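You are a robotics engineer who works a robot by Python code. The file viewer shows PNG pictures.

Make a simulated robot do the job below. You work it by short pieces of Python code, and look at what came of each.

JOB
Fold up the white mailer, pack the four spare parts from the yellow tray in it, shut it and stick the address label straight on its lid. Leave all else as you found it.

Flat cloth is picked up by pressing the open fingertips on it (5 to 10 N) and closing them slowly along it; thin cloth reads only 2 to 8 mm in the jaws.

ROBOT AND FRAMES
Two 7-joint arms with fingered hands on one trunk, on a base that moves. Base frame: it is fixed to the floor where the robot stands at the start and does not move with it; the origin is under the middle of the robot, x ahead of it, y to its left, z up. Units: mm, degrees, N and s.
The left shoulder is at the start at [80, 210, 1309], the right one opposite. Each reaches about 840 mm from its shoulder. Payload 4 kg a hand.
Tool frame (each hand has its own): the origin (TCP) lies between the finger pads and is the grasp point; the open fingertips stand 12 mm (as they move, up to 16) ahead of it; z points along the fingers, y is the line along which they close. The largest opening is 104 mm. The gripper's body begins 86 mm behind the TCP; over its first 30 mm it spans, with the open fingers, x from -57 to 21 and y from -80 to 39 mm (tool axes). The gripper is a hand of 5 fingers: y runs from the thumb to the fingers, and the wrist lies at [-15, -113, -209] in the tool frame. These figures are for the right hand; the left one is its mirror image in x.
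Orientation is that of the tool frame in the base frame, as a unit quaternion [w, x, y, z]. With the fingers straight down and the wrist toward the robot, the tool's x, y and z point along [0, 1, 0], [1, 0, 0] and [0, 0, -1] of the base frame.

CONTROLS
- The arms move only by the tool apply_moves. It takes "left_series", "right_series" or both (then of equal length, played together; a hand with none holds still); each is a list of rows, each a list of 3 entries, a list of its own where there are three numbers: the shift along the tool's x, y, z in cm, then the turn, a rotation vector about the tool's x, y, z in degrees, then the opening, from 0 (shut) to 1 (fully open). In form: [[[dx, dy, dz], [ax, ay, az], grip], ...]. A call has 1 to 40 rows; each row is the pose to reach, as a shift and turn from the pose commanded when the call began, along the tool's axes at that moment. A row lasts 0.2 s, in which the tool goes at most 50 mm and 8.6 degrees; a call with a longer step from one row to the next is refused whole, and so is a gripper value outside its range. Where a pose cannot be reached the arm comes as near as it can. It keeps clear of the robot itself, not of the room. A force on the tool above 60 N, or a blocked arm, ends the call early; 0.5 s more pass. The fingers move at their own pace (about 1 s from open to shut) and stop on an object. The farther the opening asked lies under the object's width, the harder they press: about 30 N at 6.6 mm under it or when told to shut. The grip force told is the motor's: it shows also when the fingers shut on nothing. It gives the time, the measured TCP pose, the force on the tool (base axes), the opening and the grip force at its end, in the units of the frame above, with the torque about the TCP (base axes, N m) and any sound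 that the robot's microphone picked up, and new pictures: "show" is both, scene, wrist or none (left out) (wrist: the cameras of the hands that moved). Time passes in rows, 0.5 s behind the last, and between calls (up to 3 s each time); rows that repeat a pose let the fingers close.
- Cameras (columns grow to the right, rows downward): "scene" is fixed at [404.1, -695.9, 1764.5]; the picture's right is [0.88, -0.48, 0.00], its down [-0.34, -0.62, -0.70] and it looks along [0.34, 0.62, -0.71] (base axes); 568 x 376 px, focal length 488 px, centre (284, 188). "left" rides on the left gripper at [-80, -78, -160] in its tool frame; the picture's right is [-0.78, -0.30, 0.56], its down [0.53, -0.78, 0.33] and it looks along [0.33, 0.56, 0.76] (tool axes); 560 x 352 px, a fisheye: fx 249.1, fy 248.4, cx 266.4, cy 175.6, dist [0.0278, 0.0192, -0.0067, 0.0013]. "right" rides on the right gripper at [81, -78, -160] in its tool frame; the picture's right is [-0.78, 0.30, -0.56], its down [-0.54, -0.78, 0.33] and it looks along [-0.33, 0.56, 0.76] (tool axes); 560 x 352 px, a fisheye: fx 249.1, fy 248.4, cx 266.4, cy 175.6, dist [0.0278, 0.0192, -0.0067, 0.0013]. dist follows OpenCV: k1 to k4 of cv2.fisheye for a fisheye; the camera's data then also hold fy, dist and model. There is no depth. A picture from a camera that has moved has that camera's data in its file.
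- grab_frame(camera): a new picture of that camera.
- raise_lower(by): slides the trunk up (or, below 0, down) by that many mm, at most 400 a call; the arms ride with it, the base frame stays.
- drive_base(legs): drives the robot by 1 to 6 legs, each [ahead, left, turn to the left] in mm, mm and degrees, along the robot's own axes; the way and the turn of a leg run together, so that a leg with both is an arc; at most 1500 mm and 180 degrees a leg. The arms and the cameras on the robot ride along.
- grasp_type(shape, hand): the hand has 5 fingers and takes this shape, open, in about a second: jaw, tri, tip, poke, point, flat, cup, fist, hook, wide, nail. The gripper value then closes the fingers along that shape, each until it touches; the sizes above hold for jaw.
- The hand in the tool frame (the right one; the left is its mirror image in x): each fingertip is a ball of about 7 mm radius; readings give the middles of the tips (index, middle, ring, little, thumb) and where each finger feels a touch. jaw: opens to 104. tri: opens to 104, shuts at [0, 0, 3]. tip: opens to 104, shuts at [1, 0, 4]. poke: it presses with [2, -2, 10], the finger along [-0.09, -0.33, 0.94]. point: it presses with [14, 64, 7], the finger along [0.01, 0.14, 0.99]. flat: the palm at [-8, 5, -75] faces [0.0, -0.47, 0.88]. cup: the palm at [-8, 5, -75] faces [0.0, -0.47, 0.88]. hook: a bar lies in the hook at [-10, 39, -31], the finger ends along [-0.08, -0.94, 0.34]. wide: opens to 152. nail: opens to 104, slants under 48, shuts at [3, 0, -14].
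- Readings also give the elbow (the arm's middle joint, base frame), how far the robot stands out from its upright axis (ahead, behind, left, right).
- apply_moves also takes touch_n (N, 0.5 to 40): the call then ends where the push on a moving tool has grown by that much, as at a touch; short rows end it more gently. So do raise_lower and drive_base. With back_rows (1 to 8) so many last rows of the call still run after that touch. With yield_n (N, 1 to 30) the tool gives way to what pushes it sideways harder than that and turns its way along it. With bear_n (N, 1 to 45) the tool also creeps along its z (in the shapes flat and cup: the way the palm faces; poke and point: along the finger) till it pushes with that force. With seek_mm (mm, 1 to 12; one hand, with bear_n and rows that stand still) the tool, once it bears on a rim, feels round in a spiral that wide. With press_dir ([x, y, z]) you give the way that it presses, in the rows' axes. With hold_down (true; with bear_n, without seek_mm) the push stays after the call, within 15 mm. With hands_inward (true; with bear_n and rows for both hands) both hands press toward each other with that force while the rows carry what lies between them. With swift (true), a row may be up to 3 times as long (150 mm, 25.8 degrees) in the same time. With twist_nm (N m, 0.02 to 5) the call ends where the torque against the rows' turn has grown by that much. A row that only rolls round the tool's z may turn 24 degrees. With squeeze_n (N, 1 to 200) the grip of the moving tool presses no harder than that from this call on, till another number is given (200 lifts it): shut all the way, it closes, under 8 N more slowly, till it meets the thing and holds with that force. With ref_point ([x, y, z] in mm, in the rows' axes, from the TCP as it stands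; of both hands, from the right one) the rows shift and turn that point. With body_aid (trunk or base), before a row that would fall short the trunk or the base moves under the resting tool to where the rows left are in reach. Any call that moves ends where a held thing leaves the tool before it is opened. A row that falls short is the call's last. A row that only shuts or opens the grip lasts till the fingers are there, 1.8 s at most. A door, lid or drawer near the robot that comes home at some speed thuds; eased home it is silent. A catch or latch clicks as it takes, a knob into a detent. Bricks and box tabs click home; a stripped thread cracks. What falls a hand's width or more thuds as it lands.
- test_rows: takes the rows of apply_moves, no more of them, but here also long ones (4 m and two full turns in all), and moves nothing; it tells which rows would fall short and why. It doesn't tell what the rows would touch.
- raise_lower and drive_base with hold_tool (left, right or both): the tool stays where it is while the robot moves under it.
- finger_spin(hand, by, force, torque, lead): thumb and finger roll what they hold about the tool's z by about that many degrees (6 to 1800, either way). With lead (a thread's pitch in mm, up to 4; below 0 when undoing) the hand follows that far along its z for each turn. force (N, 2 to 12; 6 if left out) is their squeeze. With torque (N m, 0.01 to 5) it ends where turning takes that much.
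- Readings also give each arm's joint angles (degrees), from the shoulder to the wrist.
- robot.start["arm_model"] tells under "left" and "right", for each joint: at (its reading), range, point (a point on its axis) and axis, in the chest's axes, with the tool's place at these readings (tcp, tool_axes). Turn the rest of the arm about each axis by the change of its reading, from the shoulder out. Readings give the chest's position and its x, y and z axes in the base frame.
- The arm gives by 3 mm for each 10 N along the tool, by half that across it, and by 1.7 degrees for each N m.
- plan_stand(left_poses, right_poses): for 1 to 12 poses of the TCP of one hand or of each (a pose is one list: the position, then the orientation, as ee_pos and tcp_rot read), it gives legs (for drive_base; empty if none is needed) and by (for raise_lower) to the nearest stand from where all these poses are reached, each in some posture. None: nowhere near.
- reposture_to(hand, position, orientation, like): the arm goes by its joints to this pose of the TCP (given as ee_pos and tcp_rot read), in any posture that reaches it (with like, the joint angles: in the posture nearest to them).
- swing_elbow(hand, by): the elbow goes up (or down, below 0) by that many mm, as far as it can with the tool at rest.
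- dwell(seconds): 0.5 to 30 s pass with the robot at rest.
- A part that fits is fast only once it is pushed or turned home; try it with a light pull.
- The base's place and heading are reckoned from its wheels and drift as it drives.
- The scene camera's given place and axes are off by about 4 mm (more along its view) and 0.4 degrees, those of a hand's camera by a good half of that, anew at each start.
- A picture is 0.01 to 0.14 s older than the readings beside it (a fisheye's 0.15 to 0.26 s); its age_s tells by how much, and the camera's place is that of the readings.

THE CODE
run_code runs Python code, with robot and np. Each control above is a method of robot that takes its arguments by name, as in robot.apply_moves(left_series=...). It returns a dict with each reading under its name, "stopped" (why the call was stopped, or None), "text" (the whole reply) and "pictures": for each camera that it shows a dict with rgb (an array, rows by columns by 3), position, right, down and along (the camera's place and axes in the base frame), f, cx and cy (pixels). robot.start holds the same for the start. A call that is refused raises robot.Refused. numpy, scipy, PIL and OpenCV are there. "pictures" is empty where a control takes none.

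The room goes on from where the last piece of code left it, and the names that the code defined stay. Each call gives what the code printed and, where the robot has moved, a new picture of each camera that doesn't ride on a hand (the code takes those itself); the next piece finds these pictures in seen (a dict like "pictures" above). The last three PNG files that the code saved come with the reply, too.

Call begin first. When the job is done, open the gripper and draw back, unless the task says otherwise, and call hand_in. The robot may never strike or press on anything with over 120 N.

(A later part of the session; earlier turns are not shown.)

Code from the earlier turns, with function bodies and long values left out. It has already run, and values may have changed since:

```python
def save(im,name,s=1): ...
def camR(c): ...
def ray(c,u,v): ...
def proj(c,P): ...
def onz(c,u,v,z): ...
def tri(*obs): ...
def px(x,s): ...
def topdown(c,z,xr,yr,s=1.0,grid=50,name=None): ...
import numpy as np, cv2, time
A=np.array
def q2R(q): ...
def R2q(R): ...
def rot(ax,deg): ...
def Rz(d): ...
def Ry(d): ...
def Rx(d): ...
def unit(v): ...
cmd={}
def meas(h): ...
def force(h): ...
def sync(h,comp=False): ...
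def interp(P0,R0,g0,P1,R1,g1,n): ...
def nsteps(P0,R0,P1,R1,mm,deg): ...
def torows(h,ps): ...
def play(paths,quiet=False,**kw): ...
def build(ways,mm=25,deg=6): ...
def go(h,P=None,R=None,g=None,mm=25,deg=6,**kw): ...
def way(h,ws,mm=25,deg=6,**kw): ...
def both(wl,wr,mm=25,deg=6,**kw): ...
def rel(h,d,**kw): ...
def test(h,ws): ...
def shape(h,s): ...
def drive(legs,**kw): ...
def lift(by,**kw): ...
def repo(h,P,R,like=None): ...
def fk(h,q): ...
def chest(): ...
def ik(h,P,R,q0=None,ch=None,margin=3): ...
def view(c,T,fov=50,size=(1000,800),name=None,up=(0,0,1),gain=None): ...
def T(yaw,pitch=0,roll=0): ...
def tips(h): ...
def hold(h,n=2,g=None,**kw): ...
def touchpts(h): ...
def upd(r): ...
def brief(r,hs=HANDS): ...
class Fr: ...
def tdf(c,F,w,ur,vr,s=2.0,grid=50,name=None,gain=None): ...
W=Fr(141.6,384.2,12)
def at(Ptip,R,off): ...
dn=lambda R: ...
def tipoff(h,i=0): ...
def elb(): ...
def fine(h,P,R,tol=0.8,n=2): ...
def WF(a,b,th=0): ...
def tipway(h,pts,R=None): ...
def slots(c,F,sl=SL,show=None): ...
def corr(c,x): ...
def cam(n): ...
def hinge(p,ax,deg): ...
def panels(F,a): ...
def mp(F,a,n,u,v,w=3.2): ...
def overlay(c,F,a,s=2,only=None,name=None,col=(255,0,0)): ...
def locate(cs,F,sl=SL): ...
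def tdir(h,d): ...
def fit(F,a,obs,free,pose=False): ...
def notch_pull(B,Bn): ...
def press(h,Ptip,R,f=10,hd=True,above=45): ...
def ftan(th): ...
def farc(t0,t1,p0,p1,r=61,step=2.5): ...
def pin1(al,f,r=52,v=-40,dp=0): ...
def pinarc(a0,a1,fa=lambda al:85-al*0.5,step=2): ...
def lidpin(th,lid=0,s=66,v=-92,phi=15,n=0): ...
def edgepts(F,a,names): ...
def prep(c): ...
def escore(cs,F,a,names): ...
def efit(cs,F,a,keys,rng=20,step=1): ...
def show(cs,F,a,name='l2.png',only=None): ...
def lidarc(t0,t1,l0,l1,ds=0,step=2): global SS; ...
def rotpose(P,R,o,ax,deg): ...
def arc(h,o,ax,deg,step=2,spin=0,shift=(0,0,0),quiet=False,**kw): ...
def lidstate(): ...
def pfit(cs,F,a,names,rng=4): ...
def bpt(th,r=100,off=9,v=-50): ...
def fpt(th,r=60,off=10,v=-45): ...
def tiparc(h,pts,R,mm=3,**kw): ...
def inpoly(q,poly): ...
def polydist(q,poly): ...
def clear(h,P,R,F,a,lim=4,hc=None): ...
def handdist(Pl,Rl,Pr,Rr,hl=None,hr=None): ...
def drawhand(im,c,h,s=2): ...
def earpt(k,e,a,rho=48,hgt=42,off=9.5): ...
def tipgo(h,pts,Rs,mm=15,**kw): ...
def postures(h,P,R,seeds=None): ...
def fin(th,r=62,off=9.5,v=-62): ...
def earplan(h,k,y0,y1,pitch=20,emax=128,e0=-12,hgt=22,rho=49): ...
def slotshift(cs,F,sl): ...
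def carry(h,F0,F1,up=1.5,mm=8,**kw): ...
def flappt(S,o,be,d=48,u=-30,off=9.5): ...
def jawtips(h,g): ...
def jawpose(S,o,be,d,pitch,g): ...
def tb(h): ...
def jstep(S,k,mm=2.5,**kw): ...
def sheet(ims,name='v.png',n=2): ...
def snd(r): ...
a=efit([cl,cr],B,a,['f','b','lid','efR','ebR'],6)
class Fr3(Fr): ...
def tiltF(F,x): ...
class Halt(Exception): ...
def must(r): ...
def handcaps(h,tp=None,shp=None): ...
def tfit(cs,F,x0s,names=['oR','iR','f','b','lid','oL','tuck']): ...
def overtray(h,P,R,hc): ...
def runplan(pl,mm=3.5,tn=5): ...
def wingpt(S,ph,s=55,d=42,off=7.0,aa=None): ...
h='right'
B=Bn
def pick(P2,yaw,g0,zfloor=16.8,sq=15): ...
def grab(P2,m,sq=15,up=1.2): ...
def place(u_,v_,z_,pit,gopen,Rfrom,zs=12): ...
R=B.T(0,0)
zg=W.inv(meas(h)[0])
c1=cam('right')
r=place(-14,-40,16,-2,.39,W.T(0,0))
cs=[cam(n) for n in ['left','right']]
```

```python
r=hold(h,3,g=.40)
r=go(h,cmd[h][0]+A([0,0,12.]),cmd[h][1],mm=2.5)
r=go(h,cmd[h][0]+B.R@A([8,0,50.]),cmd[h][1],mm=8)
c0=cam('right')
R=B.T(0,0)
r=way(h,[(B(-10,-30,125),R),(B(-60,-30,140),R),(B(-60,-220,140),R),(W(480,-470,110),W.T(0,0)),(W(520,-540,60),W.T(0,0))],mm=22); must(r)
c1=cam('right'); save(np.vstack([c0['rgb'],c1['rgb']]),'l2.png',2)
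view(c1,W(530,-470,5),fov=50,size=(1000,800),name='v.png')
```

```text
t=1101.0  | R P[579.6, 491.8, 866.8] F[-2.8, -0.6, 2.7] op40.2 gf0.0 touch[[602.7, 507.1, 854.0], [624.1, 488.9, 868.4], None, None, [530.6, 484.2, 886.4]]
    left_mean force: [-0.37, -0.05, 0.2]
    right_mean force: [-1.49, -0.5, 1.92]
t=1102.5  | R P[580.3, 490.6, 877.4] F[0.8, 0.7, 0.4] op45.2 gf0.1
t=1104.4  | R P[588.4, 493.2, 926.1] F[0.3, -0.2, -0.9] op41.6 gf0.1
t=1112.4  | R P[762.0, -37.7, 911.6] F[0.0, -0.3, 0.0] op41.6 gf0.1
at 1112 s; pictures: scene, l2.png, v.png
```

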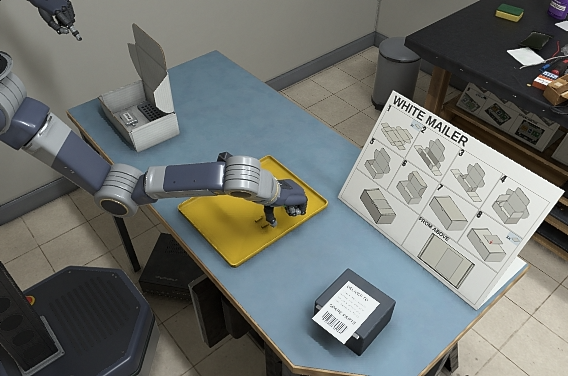

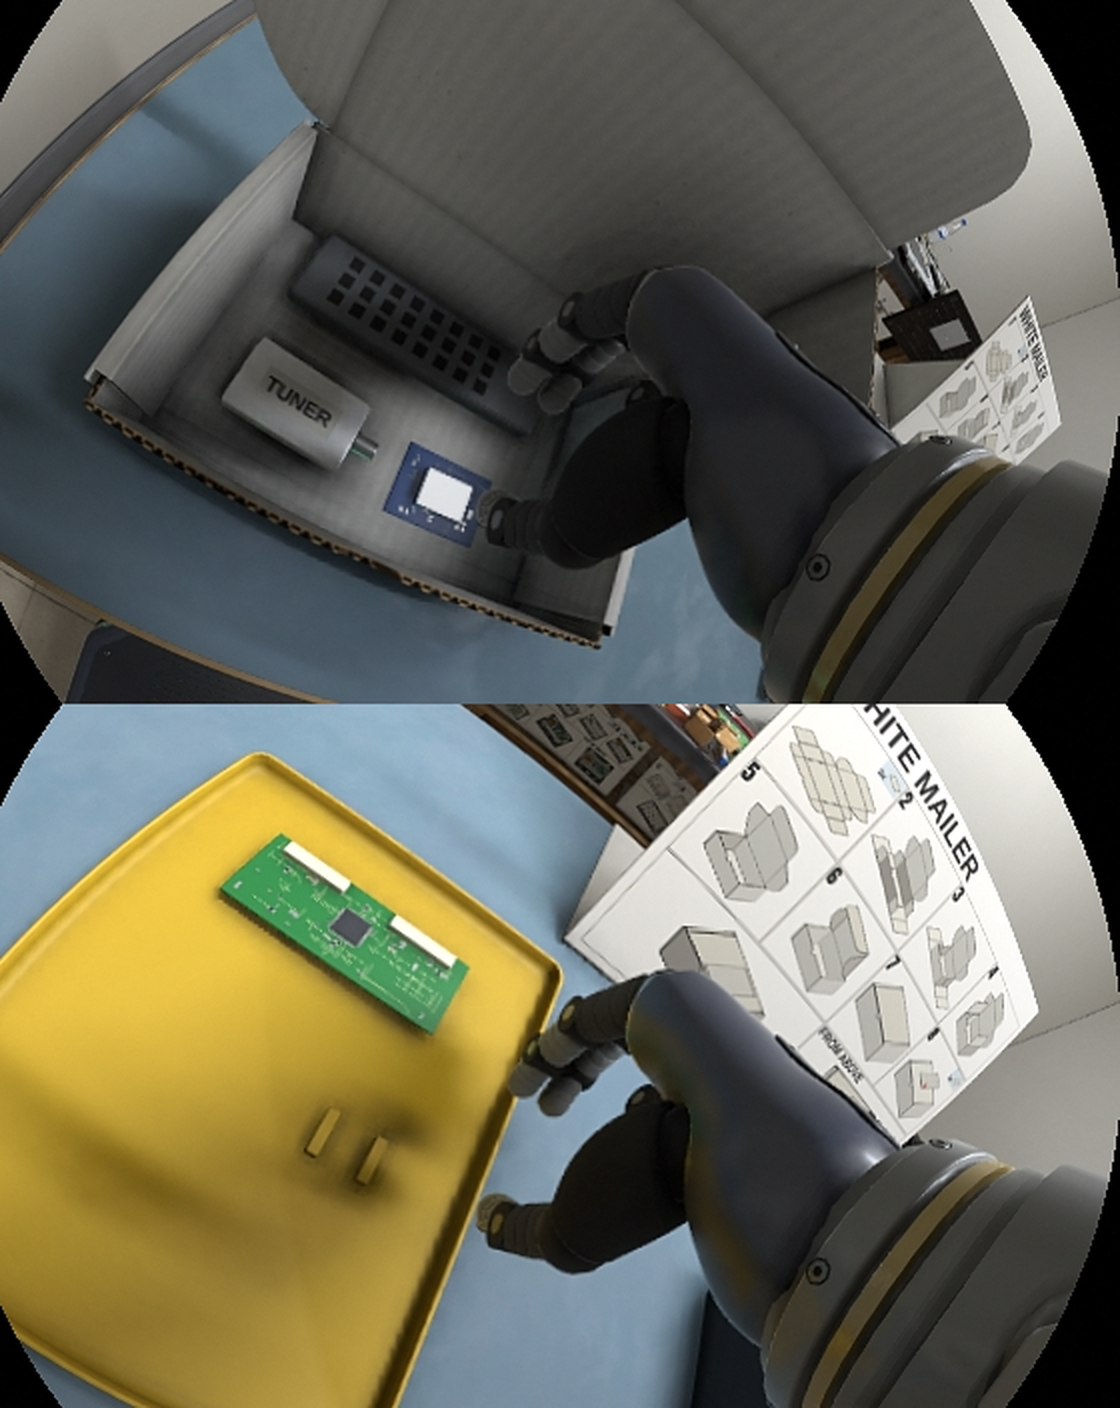

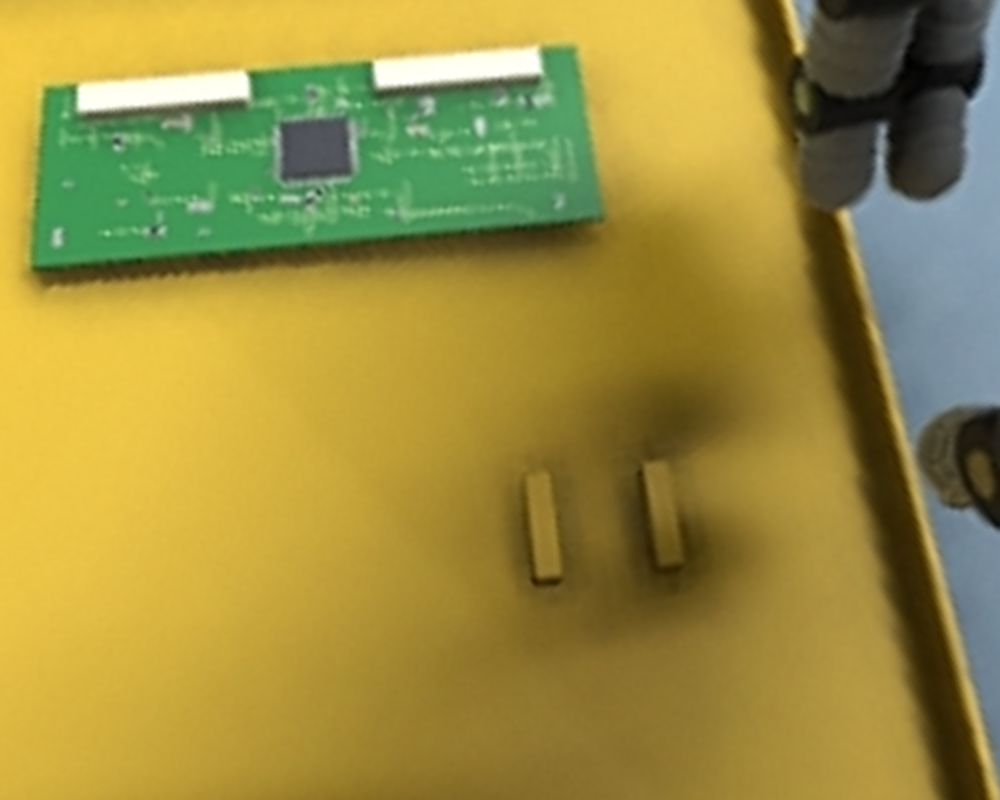

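```python
r=go(h,W(560,-450,65),W.T(-.7,0),g=.66,mm=20); must(r)
m=pick((598.5,-433.3),-0.7,.66)
r=go(h,cmd[h][0]+W.R@A([599.5-m[0],-433.3-m[1],0.3]),W.T(-.7,1),mm=1.5)
r=hold(h,3,bear_n=2)
r=hold(h,6,g=0.0,squeeze_n=12,bear_n=2)
r=hold(h,2,g=0.0)
sync(h)
zg=W.inv(meas(h)[0]); print(zg, [None if t is None else W.inv(A(t)).round(1) for t in (touchpts(h) or [])])
r=go(h,cmd[h][0]+A([0,0,12.]),cmd[h][1],g=0.0,mm=3)
r=hold(h,3)
c1=cam('right'); save(c1['rgb'],'l.png',2)
```

```text
t=1114.0  | R P[783.3, 59.8, 916.4] F[-0.2, -0.6, -0.5] op67.7 gf0.0
t=1115.0  | R P[818.4, 84.9, 910.8] F[-0.7, 0.1, 0.0] op67.7 gf0.2
t=1119.6 STOP:stopped in row 14 (right hand): the force on the tool changed by as much as was asked; the commanded pose now  | R P[816.9, 85.0, 865.7] F[0.4, 0.3, 0.0] op68.7 gf0.2 touch[None, [861.0, 80.4, 853.3], None, None, None]
touch at [ 598.3 -433.1   15.7]
t=1120.3  | R P[817.5, 85.2, 865.7] F[0.0, 0.7, -0.7] op68.6 gf0.0
t=1121.1  | R P[818.4, 84.6, 865.5] F[1.0, -0.6, 2.0] op68.6 gf0.0 touch[None, None, None, None, [772.1, 77.8, 853.8]]
    left_mean force: [-0.37, -0.16, 0.05]
    right_mean force: [-0.04, -0.23, 1.11]
t=1123.2  | R P[817.9, 84.4, 865.6] F[-1.2, -0.6, 2.6] op44.0 gf12.0 touch[[835.6, 96.5, 862.4], [838.4, 80.1, 862.6], None, None, [786.0, 78.1, 859.7]]
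    left_mean force: [-0.09, 0.01, -0.05]
    right_mean force: [-0.88, -0.33, 2.05]
t=1124.0  | R P[818.3, 84.8, 865.7] F[-1.2, -0.3, 1.9] op42.0 gf12.3 touch[[835.6, 98.0, 862.1], [839.0, 80.4, 861.9], None, None, [786.4, 78.3, 861.8]]
    left_mean force: [-0.11, 0.15, 0.32]
    right_mean force: [-1.08, -0.35, 1.9]
[ 599.7 -433.6   15.7] [array([ 619.3, -424.2,   12.1]), array([ 619. , -442.2,   11.9]), None, None, array([ 567.1, -433.3,   11.8])]
t=1125.1  | R P[818.6, 86.5, 877.4] F[0.2, -0.4, 0.6] op42.5 gf11.9 touch[[835.1, 99.5, 873.4], [838.5, 81.2, 873.6], None, None, [788.1, 79.7, 874.4]]
t=1125.8  | R P[818.6, 86.5, 877.2] F[-0.2, -0.5, -0.1] op42.5 gf11.9 touch[[836.1, 99.2, 873.7], [838.8, 81.4, 873.5], None, None, [788.3, 80.3, 873.5]]
    left_mean force: [0.18, 0.02, -0.06]
    right_mean force: [-0.05, 0.2, -0.74]
at 1126 s; pictures: scene, l.png
```

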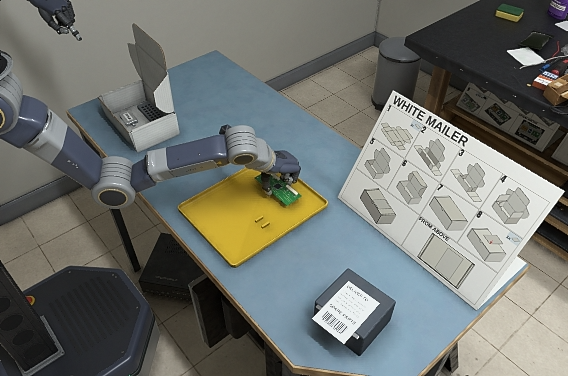

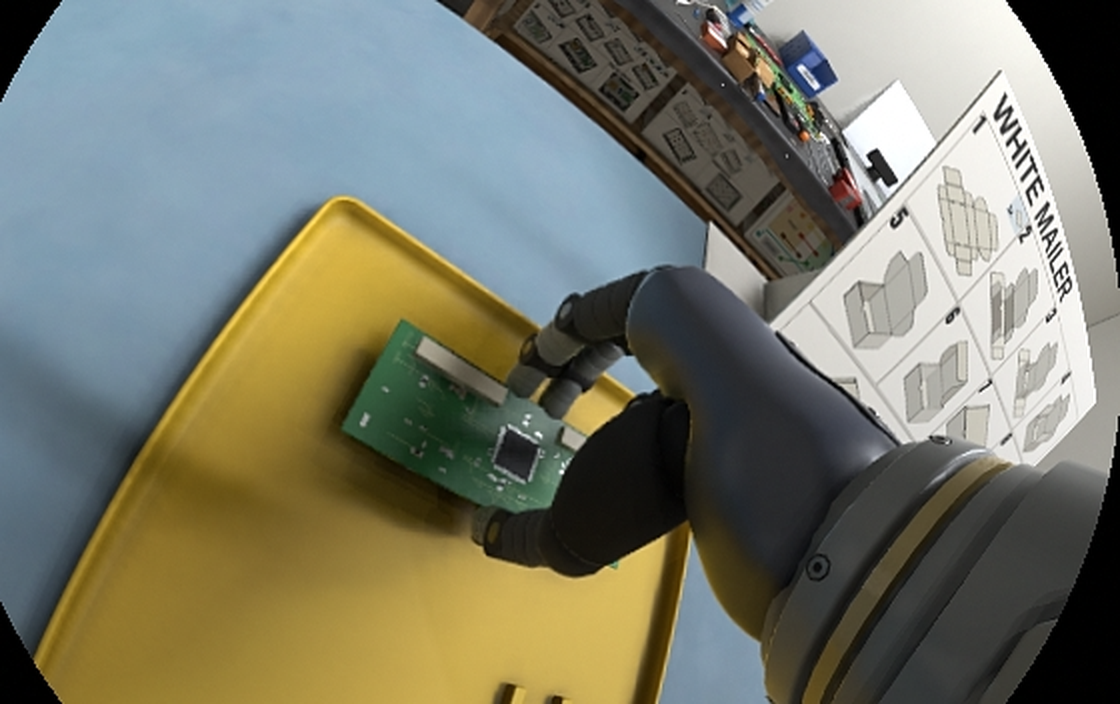

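```python
r=go(h,cmd[h][0]+A([0,0,40.]),cmd[h][1],mm=8); must(r)
Bn=pfit([c0],B,a,['f','oL','sL','iL','b'],rng=3); print(Bn)
tdf(c0,B,17,(-90,90),(-120,120),s=4,grid=20,name='t1.png',gain=1.6)
for u_,pit in [(10,0),(12,3),(14,5),(16,8),(18,8)]:
    print(u_,pit,clear(h,B(u_,8,30),B.T(0,pit),B,a,lim=8))
```

```text
t=1127.2  | R P[820.6, 86.6, 916.3] F[0.4, -0.1, -0.2] op42.5 gf12.3 touch[[838.4, 98.8, 911.8], [840.9, 81.7, 912.0], None, None, [790.6, 81.0, 912.4]]
pose shift [-1.8 -0.3 -1.6]
Fr(587.3,533.5,6.6)
Traceback (most recent call last):
  File "code137", line 3, in <module>
    tdf(c0,B,17,(-90,90),(-120,120),s=4,grid=20,name='t1.png',gain=1.6)
    ~~~^^^^^^^^^^^^^^^^^^^^^^^^^^^^^^^^^^^^^^^^^^^^^^^^^^^^^^^^^^^^^^^^
  File "code14", line 17, in tdf
    if gain: im=np.clip((im.astype(float)-gain[0])*255/(gain[1]-gain[0]),0,255).astype(np.uint8)
                                          ~~~~^^^
TypeError: 'float' object is not subscriptable
at 1127 s; pictures: scene
```

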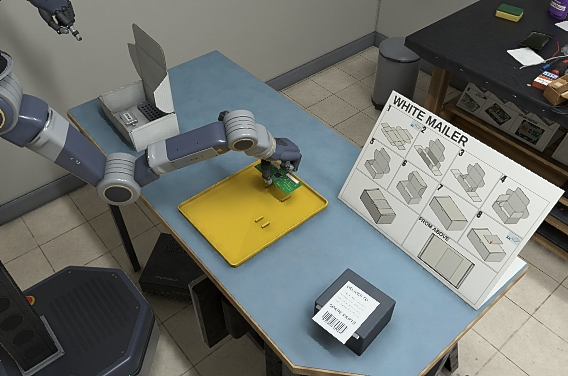

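```python
B=Bn
tdf(c0,B,17,(-90,90),(-120,120),s=4,grid=20,name='t1.png',gain=(0,170))
for u_,pit in [(10,0),(12,3),(14,5),(16,8),(18,8)]:
    print(u_,pit,clear(h,B(u_,8,30),B.T(0,pit),B,a,lim=8))
```

```text
10 0 {'b:f00': 7, 'b:f01': 8, 'b:f10': 7, 'b:f11': 8}
12 3 {'b:f00': 7, 'b:f01': 8, 'b:f10': 7, 'b:f11': 8, 'lid:f00': 8, 'lid:f10': 8}
14 5 {'b:f00': 6, 'b:f01': 7, 'b:f10': 6, 'b:f11': 7, 'lid:f00': 7, 'lid:f01': 8, 'lid:f10': 7, 'lid:f11': 8}
16 8 {'b:f00': 6, 'b:f01': 7, 'b:f10': 7, 'b:f11': 8, 'lid:f00': 7, 'lid:f01': 8, 'lid:f10': 7, 'lid:f11': 8}
18 8 {'b:f00': 4, 'b:f01': 5, 'b:f10': 5, 'b:f11': 6, 'lid:f00': 5, 'lid:f01': 6, 'lid:f10': 5, 'lid:f11': 6}
at 1127 s; pictures: t1.png
```

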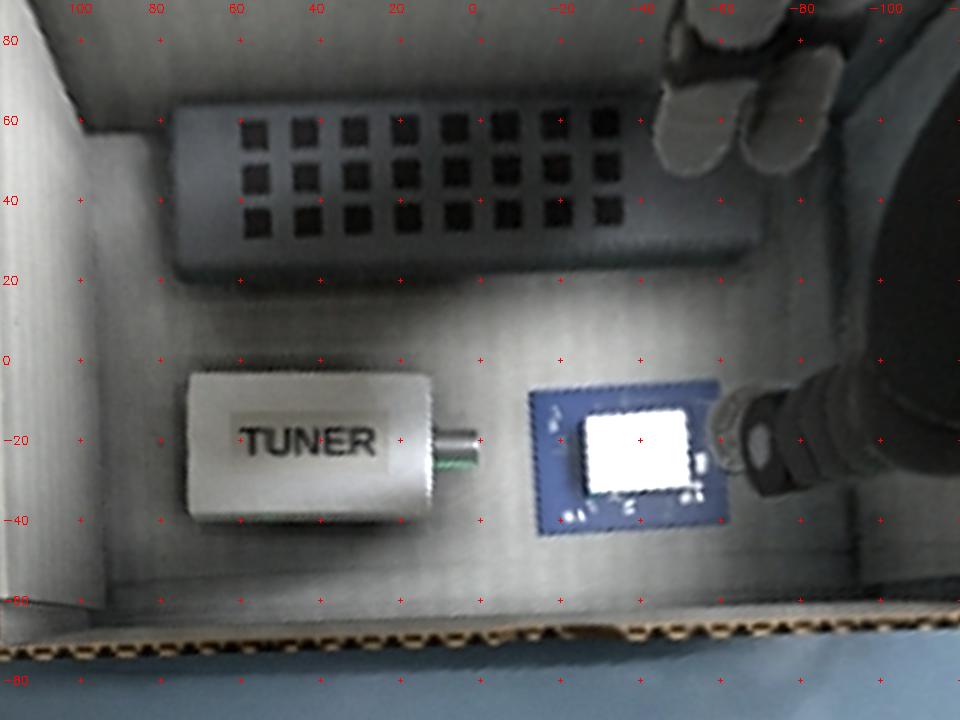

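```python
B=Fr(588.5,533.8,8.2)
R=B.T(0,0); Rp=B.T(0,4)
P=cmd[h][0].copy(); P[2]=985
r=way(h,[(P,W.T(0,0)),(B(-60,-200,140),R),(B(-60,14,140),R),(B(10,14,110),Rp)],mm=18,deg=4); must(r)
r=go(h,B(13,14,55),Rp,mm=6,touch_n=3); must(r)
fine(h,B(14,14,42),Rp)
r=go(h,cmd[h][0]+A([0,0,-20.]),cmd[h][1],mm=1.2,touch_n=1.8); print(B.inv(meas(h)[0]), [None if t is None else B.inv(A(t)).round(1) for t in (touchpts(h) or [])])
cs=[cam(n) for n in ['left','right']]
show(cs,B,a)
```

```text
t=1137.1  | R P[596.3, 548.5, 954.8] F[0.5, 0.2, -0.1] op40.4 gf12.1 touch[[615.3, 559.4, 952.2], [617.5, 543.4, 951.4], None, None, [566.4, 544.6, 949.8]]
t=1139.7  | R P[599.6, 549.5, 899.7] F[0.3, 0.2, -1.4] op40.4 gf12.1 touch[[618.4, 561.1, 896.7], [621.2, 544.2, 897.9], None, None, [570.7, 544.7, 894.4]]
t=1144.0 STOP:stopped in row 14 (right hand): the force on the tool changed by as much as was asked; the commanded pose now  | R P[601.5, 550.9, 879.2] F[-0.8, 0.3, -0.2] op40.7 gf12.3 touch[[620.1, 563.5, 876.3], [622.4, 545.7, 876.4], None, None, [572.8, 546.4, 873.2]]
[15.3 15.1 29.2] [array([35.5, 24.9, 26.3]), array([35.3,  6.9, 26.4]), None, None, array([-13.7,  14.7,  23.2])]
at 1144 s; pictures: scene, l2.png
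```

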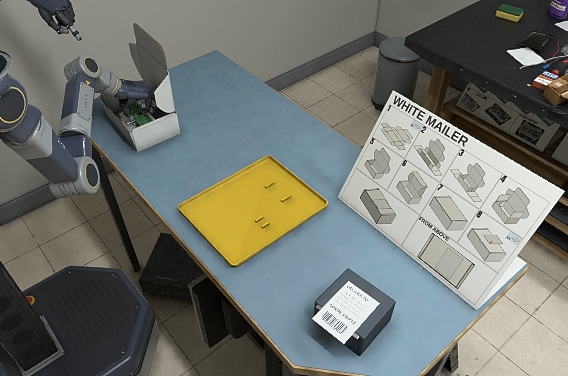

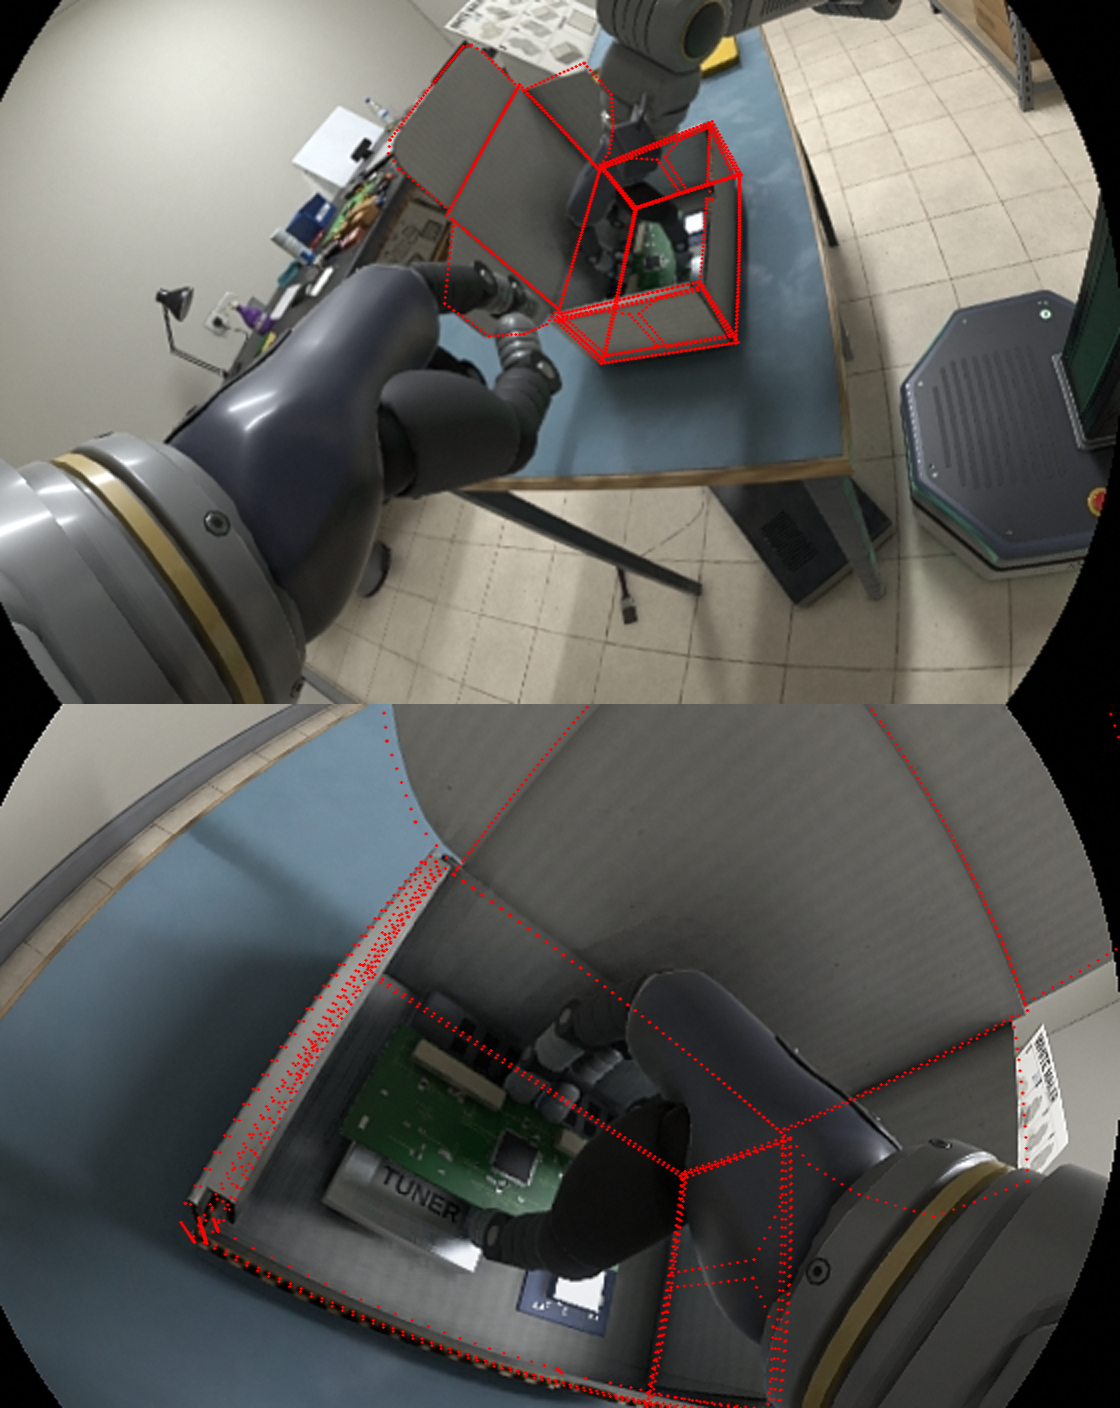

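```python
r=go(h,cmd[h][0]+A([0,0,1.0]),cmd[h][1],mm=1)
r=hold(h,4,g=.51); print(snd(r))
r=go(h,cmd[h][0]+A([0,0,14.]),cmd[h][1],mm=2.5)
r=go(h,B(-5,-10,90),B.T(0,0),mm=8)
r=go(h,B(-20,-60,120),B.T(0,-8),mm=10)
c0=cam('right'); save(c0['rgb'],'l.png',2)
tdf(c0,B,18,(-90,90),(-120,120),s=4,grid=20,name='t1.png',gain=(0,190))
```

```text
t=1144.7  | R P[600.8, 550.9, 879.4] F[-0.2, -0.6, -0.5] op40.7 gf11.5 touch[[619.1, 563.2, 876.5], [622.1, 546.1, 876.3], None, None, [571.2, 546.7, 874.6]]
t=1146.6  | R P[601.3, 551.2, 879.8] F[-0.3, -0.3, -0.3] op54.0 gf0.1
    left_mean force: [0.26, 0.0, 0.07]
    right_mean force: [-0.72, 0.04, -0.16]
{}
t=1148.3  | R P[602.2, 550.1, 893.7] F[-0.1, 0.1, -0.2] op53.4 gf0.0
t=1150.1  | R P[585.9, 523.8, 937.6] F[0.6, 0.3, 0.0] op53.4 gf0.1
t=1151.8  | R P[576.4, 471.4, 970.1] F[0.0, -0.4, 0.4] op53.4 gf0.1
at 1152 s; pictures: scene, l.png, t1.png
```

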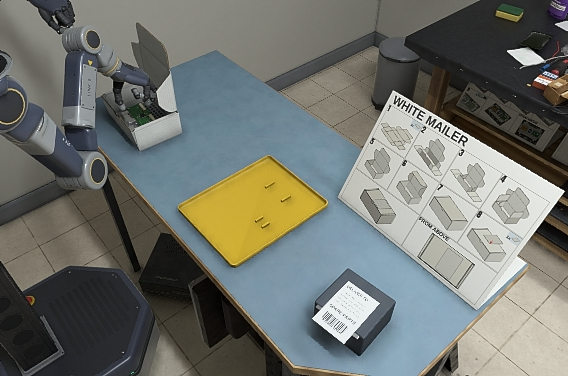

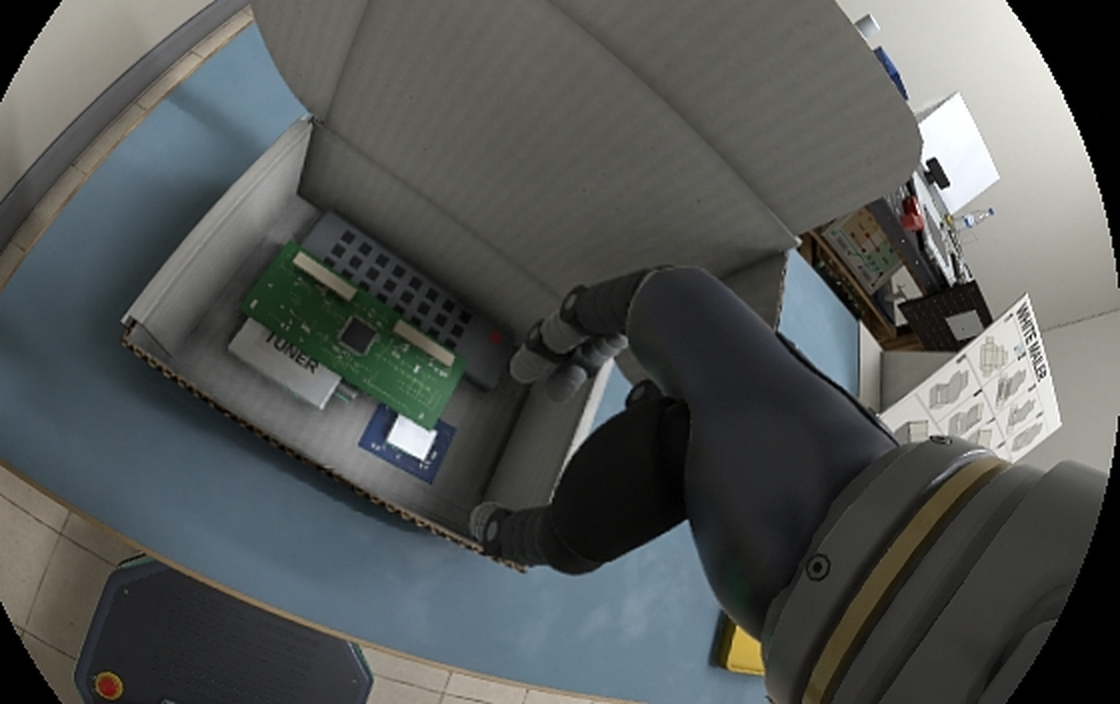

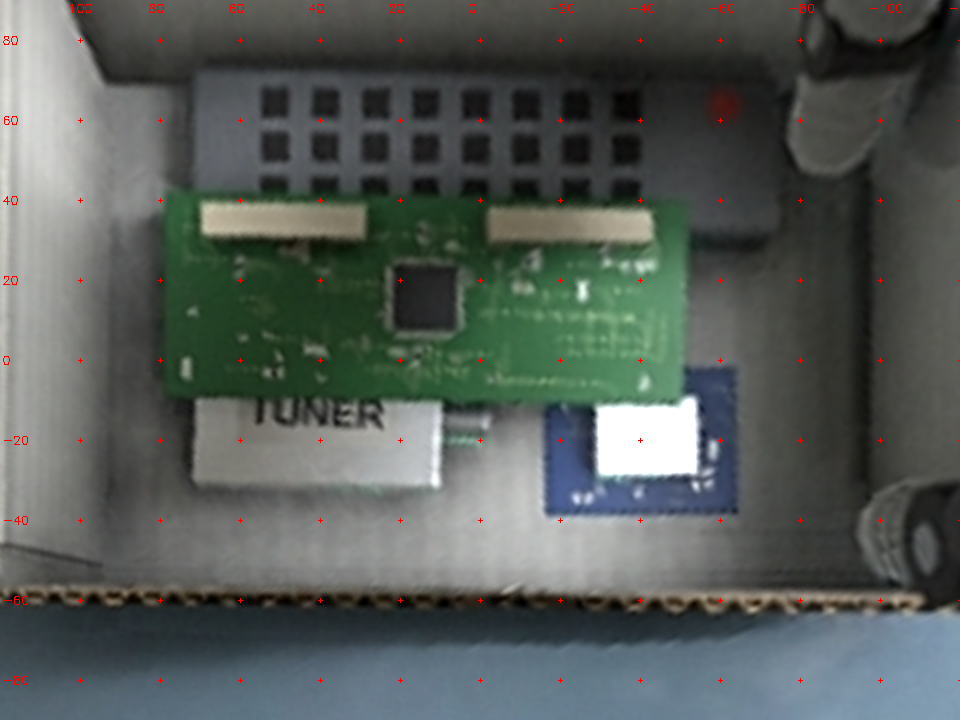

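```python
r=go(h,B(-65,-50,135),B.T(0,0),mm=12); must(r)
r=go(h,B(-90,-90,215),B.T(20,10),mm=20); must(r)
r=shape(h,'point')
r=shape('left','jaw')
r=hold('left',3,g=.35,squeeze_n=200)
cs=[cam(n) for n in ['left','right']]
Bn=pfit(cs,B,a,['f','oL','sL','oR','sR','b'],rng=8); print(Bn)
Bn=pfit(cs,Bn,a,['f','oL','sL','oR','sR','b'],rng=2); print(Bn)
efit(cs,Bn,a,['lid','wR','tuck','wL'],rng=8)
show(cs,Bn,a)
P,R=lidpin(89,-3); print(B.inv(P), (B.R.T@R).round(2))
```

```text
t=1153.3  | R P[532.5, 475.4, 985.2] F[0.1, -0.7, 0.6] op53.4 gf0.0
t=1154.9  | R P[510.6, 431.3, 1065.0] F[0.2, -0.2, -0.1] op53.4 gf0.0
right point [[13.7, 64.1, 0.1], [-9.8, -8.2, -52.1], [-25.4, -9.6, -58.2], [-36.7, -10.3, -62.5], [17.8, 32.1, -26.7]] None
left jaw [[-6.1, 59.2, 1.7], [11.0, 52.7, 3.9], [27.2, 54.7, 1.2], [43.4, 46.7, -13.8], [-1.5, -56.4, 1.3]] None
t=1159.7  | L P[482.5, 793.8, 1040.5] F[-0.5, 0.7, 0.4] op37.3 gf0.1
    left_mean force: [0.05, -0.17, 0.09]
    right_mean force: [0.05, 0.01, 0.16]
pose shift [ 7.9 -3.1 -1.7]
Fr(596.8,531.8,6.5)
pose shift [ 0.2  0.  -0. ]
Fr(597.0,531.9,6.5)
{'lid': -3.0, 'wR': 65.0, 'tuck': 7.0, 'wL': 7.0}
[ 72.4 -92.  141.8] [[ 0.1  1.  -0. ]
 [ 0.3  0.   1. ]
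 [ 1.  -0.1 -0.3]]
at 1160 s; pictures: scene, l2.png
```

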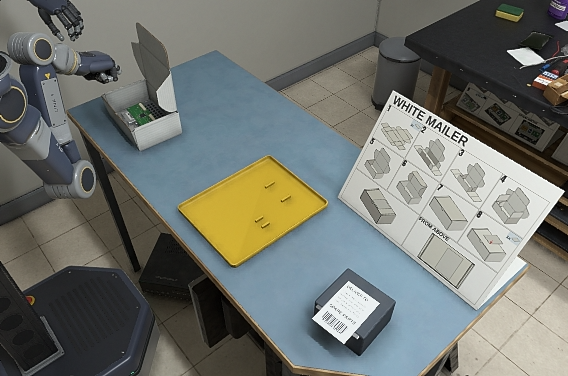

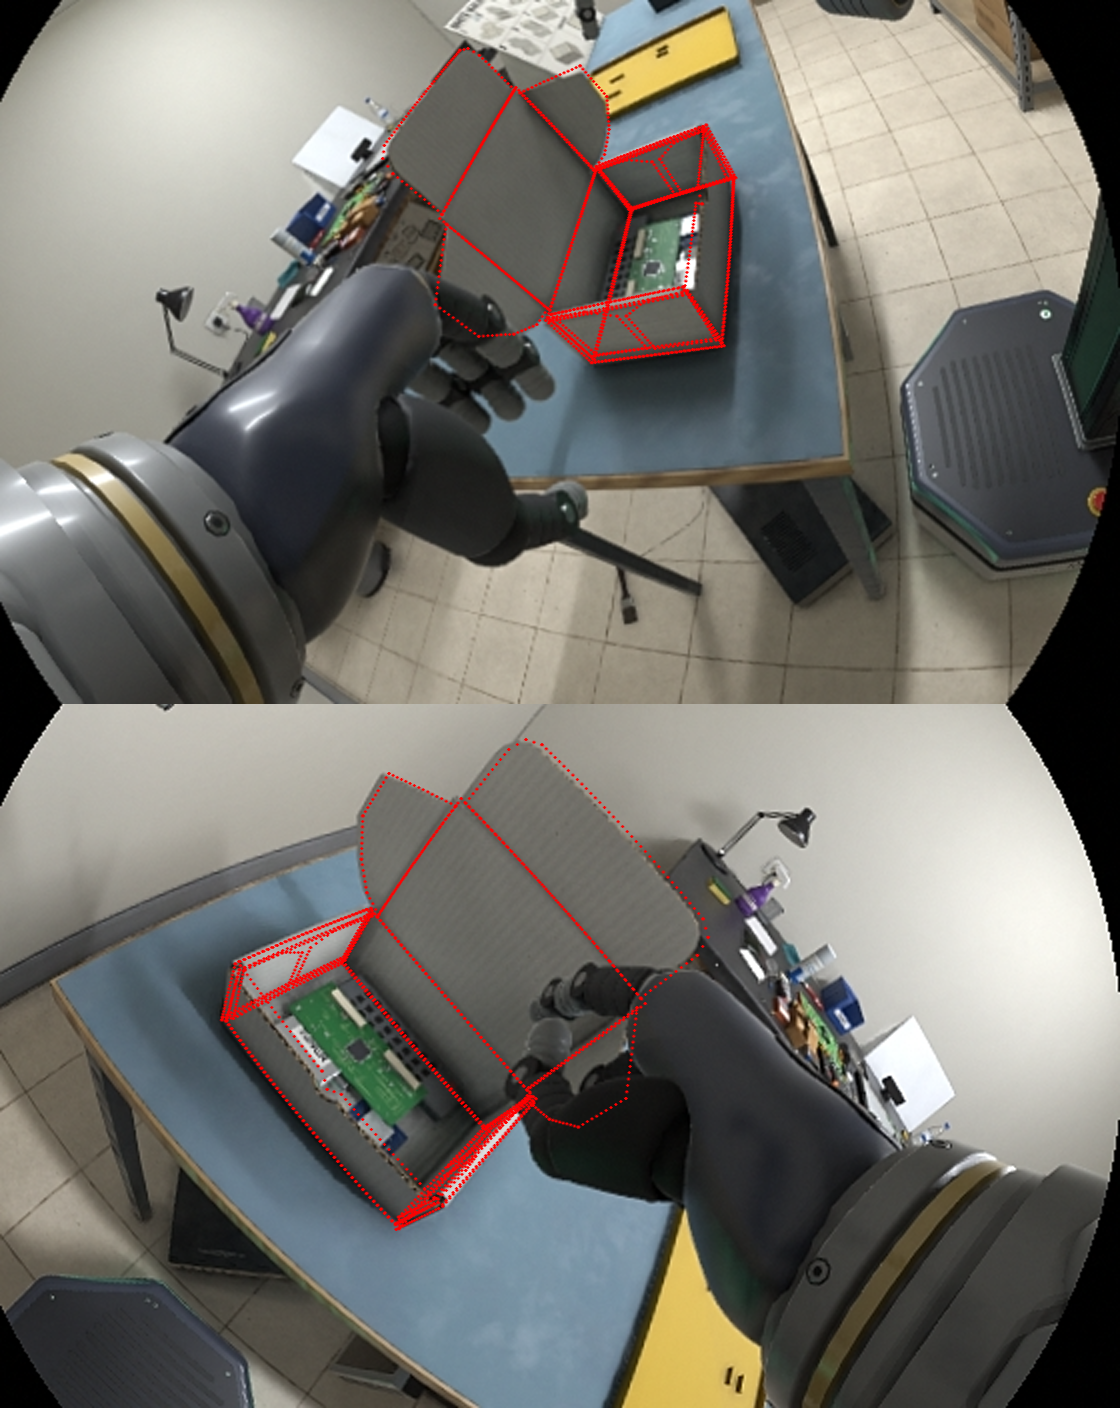

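```python
B=Bn; a.update(tuck=0,wL=0,wR=58,lid=-3)
def lidpinL(s=103,v=93,phi=15,aa=None):
    aa=aa or a
    P=mp(B,aa,'lid',140.5+s,v,1.6)
    es=unit(mp(B,aa,'lid',240,0,1.6)-mp(B,aa,'lid',140,0,1.6)); ev=B.R[:,1]
    z=unit(-ev*np.cos(np.radians(phi))-es*np.sin(np.radians(phi)))
    y=unit(mp(B,aa,'lid',240,0,0)-mp(B,aa,'lid',240,0,1))
    return P,np.c_[np.cross(y,z),y,z]
P,R=lidpinL(); print(B.inv(P),(B.R.T@R).round(2))
Ppre=P-R[:,2]*95
test('left',[(Ppre,R),(P,R)])
print(clear('left',P,R,B,a,lim=8))
offR=tipoff('right')
def tuckpt(ph,d=54,v=55,off=7.0,aa=None):
    aa=dict(aa or a); aa['tuck']=ph
    return mp(B,aa,'tuck',270+d,v,-off)
tp=[(-12,8),(0,8),(20,8),(40,10),(60,14),(80,18),(104,20)]
for yw in [25,45,70]:
    ws=[]
    for ph,pt in tp:
        Rr=B.T(yw,pt); Pt=tuckpt(ph); Pr=at(Pt,Rr,offR); ws.append((Pr,Rr))
        print(yw,ph,B.inv(Pt).round(0),clear('right',Pr,Rr,B,dict(a,tuck=ph),lim=6),handdist(P,R,Pr,Rr))
    test('right',[(ws[0][0]+B.R@A([-100,0,50]),ws[0][1]),(ws[0][0]+A([0,0,40]),ws[0][1])]+ws)
```

```text
[ 75.4  93.  178.7] [[-0.1  1.  -0. ]
 [ 0.3  0.  -1. ]
 [-1.  -0.1 -0.3]]
every row is in reach
left fingertips at the last pose, as now bent (base frame): [[690.0, 633.0, 1032.0], [688.0, 638.0, 1016.0], [687.0, 646.0, 1001.0], [686.0, 661.0, 989.0], [639.0, 630.0, 1030.0]]
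{}
25 -12 [100.  55. 255.] {'tuck:f01': -6, 'tuck:f02': -5} (64, 'f02', 'f02')
25 0 [ 90.  55. 258.] {'tuck:f01': -3, 'tuck:f02': -2} (69, 'f02', 'f02')
25 20 [ 71.  55. 260.] {'tuck:f01': 2, 'tuck:f02': 0} (74, 't2', 'f02')
25 40 [ 52.  55. 254.] {'tuck:f02': 0} (67, 't2', 'f02')
25 60 [ 37.  55. 243.] {'tuck:f02': 0} (58, 't2', 'f02')
25 80 [ 27.  55. 227.] {'tuck:f02': -1} (48, 't2', 'f02')
25 104 [ 22.  55. 205.] {'tuck:f02': 0} (36, 't2', 'f02')
every row is in reach
right fingertips at the last pose, as now bent (base frame): [[613.0, 589.0, 1054.0], [553.0, 524.0, 1083.0], [557.0, 509.0, 1088.0], [562.0, 498.0, 1091.0], [577.0, 571.0, 1068.0]]
45 -12 [100.  55. 255.] {'tuck:f01': -6, 'tuck:f02': -5, 'tuck:f10': 5, 'tuck:f20': 2, 'tuck:f21': 3} (64, 'f02', 'f02')
45 0 [ 90.  55. 258.] {'tuck:f01': -3, 'tuck:f02': -2, 'tuck:f10': 5, 'tuck:f11': 6, 'tuck:f20': 4, 'tuck:f21': 5} (69, 'f02', 'f02')
45 20 [ 71.  55. 260.] {'tuck:f01': 3, 'tuck:f02': 0} (74, 't2', 'f02')
45 40 [ 52.  55. 254.] {'tuck:f02': 0} (67, 't2', 'f02')
45 60 [ 37.  55. 243.] {'tuck:f02': 0} (58, 't2', 'f02')
45 80 [ 27.  55. 227.] {'tuck:f02': -1} (48, 't2', 'f02')
45 104 [ 22.  55. 205.] {'tuck:f02': 0} (36, 't2', 'f02')
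every row is in reach
right fingertips at the last pose, as now bent (base frame): [[613.0, 589.0, 1054.0], [579.0, 507.0, 1083.0], [588.0, 494.0, 1088.0], [596.0, 486.0, 1091.0], [585.0, 560.0, 1068.0]]
70 -12 [100.  55. 255.] {'tuck:f01': -5, 'tuck:f02': -4, 'tuck:f11': 4, 'tuck:f12': 5, 'tuck:t2': 3} (64, 'f02', 'f02')
70 0 [ 90.  55. 258.] {'tuck:f01': -1, 'tuck:f02': -1, 'tuck:f11': 6, 'tuck:t2': 1} (69, 'f02', 'f02')
70 20 [ 71.  55. 260.] {'tuck:f01': 4, 'tuck:f02': 0, 'tuck:t2': 1} (74, 't2', 'f02')
70 40 [ 52.  55. 254.] {'tuck:f02': 0, 'tuck:t2': 4} (67, 't2', 'f02')
70 60 [ 37.  55. 243.] {'tuck:f02': 0} (58, 't2', 'f02')
70 80 [ 27.  55. 227.] {'tuck:f02': -1} (48, 't2', 'f02')
70 104 [ 22.  55. 205.] {'tuck:f02': 0} (36, 't2', 'f02')
every row is in reach
right fingertips at the last pose, as now bent (base frame): [[613.0, 589.0, 1054.0], [617.0, 501.0, 1083.0], [630.0, 492.0, 1088.0], [641.0, 488.0, 1092.0], [600.0, 551.0, 1068.0]]
at 1160 s; pictures: scene
```

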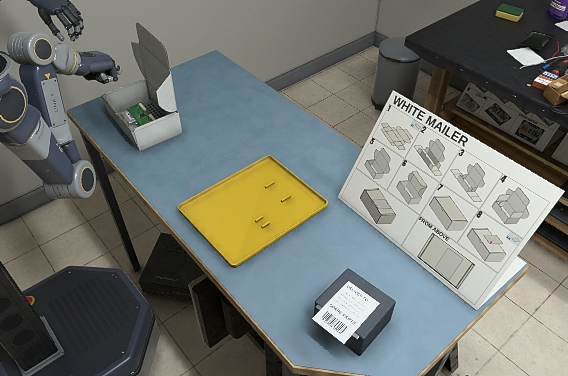

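```python
hl='left'
PL,RL=lidpinL()
r=go(hl,PL-RL[:,2]*110,RL,g=.35,mm=18,deg=5); must(r)
cs=[cam(n) for n in ['left','right']]
show(cs,B,a)
print(r['left_joint angles'])
```

```text
t=1163.8  | L P[653.5, 741.5, 1056.9] F[0.0, 0.1, 0.0] op37.3 gf0.1
[59.6, 46.2, -48.5, 68.4, 105.5, -75.9, 9.1]
at 1164 s; pictures: scene, l2.png
```

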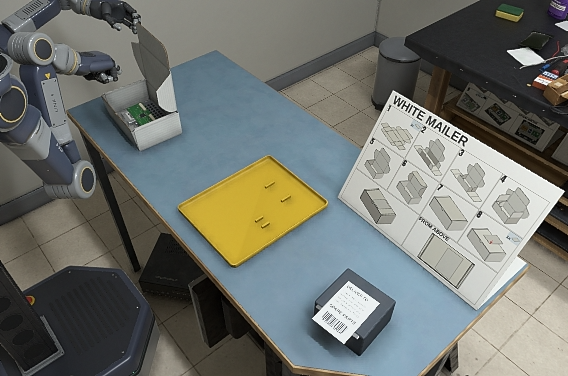

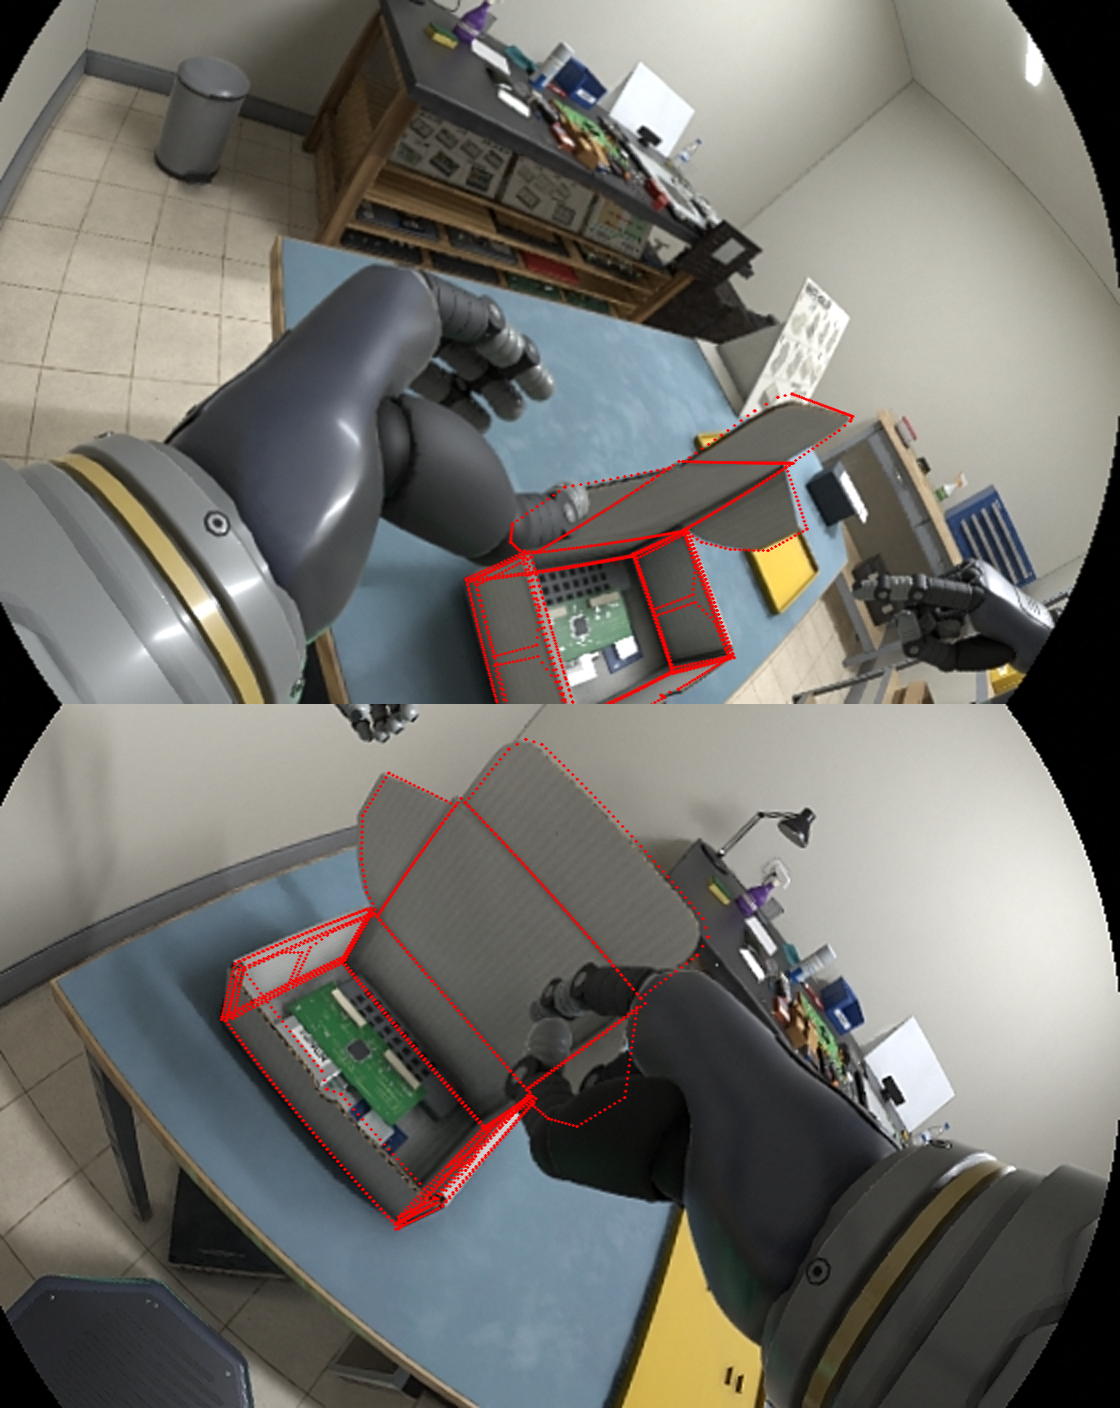

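```python
r=go(hl,PL,RL,g=.35,mm=5,touch_n=2.5); must(r)
fine(hl,PL,RL)
for g_ in [.2,.1]: r=hold(hl,2,g=g_)
r=hold(hl,4,g=0.0,squeeze_n=200)
print([None if t is None else B.inv(A(t)).round(1) for t in (touchpts(hl) or [])])
h='right'
Rr=B.T(25,8); Pt=tuckpt(-14)
P0=at(Pt,Rr,offR)
r=way(h,[(P0+B.R@A([-110,-60,55]),Rr),(P0+B.R@A([3,0,42]),Rr)],mm=18); must(r)
cs=[cam(n) for n in ['left','right']]
efit(cs,B,a,['lid'],rng=6)
show(cs,B,a)
```

```text
t=1168.7  | L P[663.2, 636.5, 1028.9] F[-1.0, 0.4, 0.5] op37.3 gf0.1
t=1171.1  | L P[661.7, 634.5, 1027.3] F[0.4, 0.6, 0.2] op21.4 gf0.1
    left_mean force: [0.14, 0.2, -0.1]
    right_mean force: [-0.36, 0.09, 0.08]
t=1171.9  | L P[661.6, 634.4, 1027.3] F[-0.5, 0.1, 0.4] op11.2 gf0.1
    left_mean force: [0.0, -0.34, -0.2]
    right_mean force: [0.1, 0.01, 0.02]
t=1173.3  | L P[661.8, 634.7, 1027.3] F[0.0, 0.2, -1.5] op0.0 gf30.6 touch[[663.3, 628.9, 1032.8], [661.0, 634.4, 1014.1], [658.0, 641.0, 1000.8], [654.1, 657.2, 989.7], [659.3, 632.7, 1026.8]]
    left_mean force: [-0.09, 0.1, 0.12]
    right_mean force: [-0.15, 0.23, 0.26]
[array([ 76.8,  88.9, 182.8]), array([ 75.2,  94.6, 164.1]), array([ 72.9, 101.5, 150.8]), array([ 70.9, 118.1, 139.7]), array([ 73.3,  93.1, 176.8])]
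t=1176.7  | R P[649.2, 553.3, 1135.7] F[0.1, -0.3, -0.2] op0.2 gf0.2
{'lid': -6.0}
at 1177 s; pictures: scene, l2.png
```

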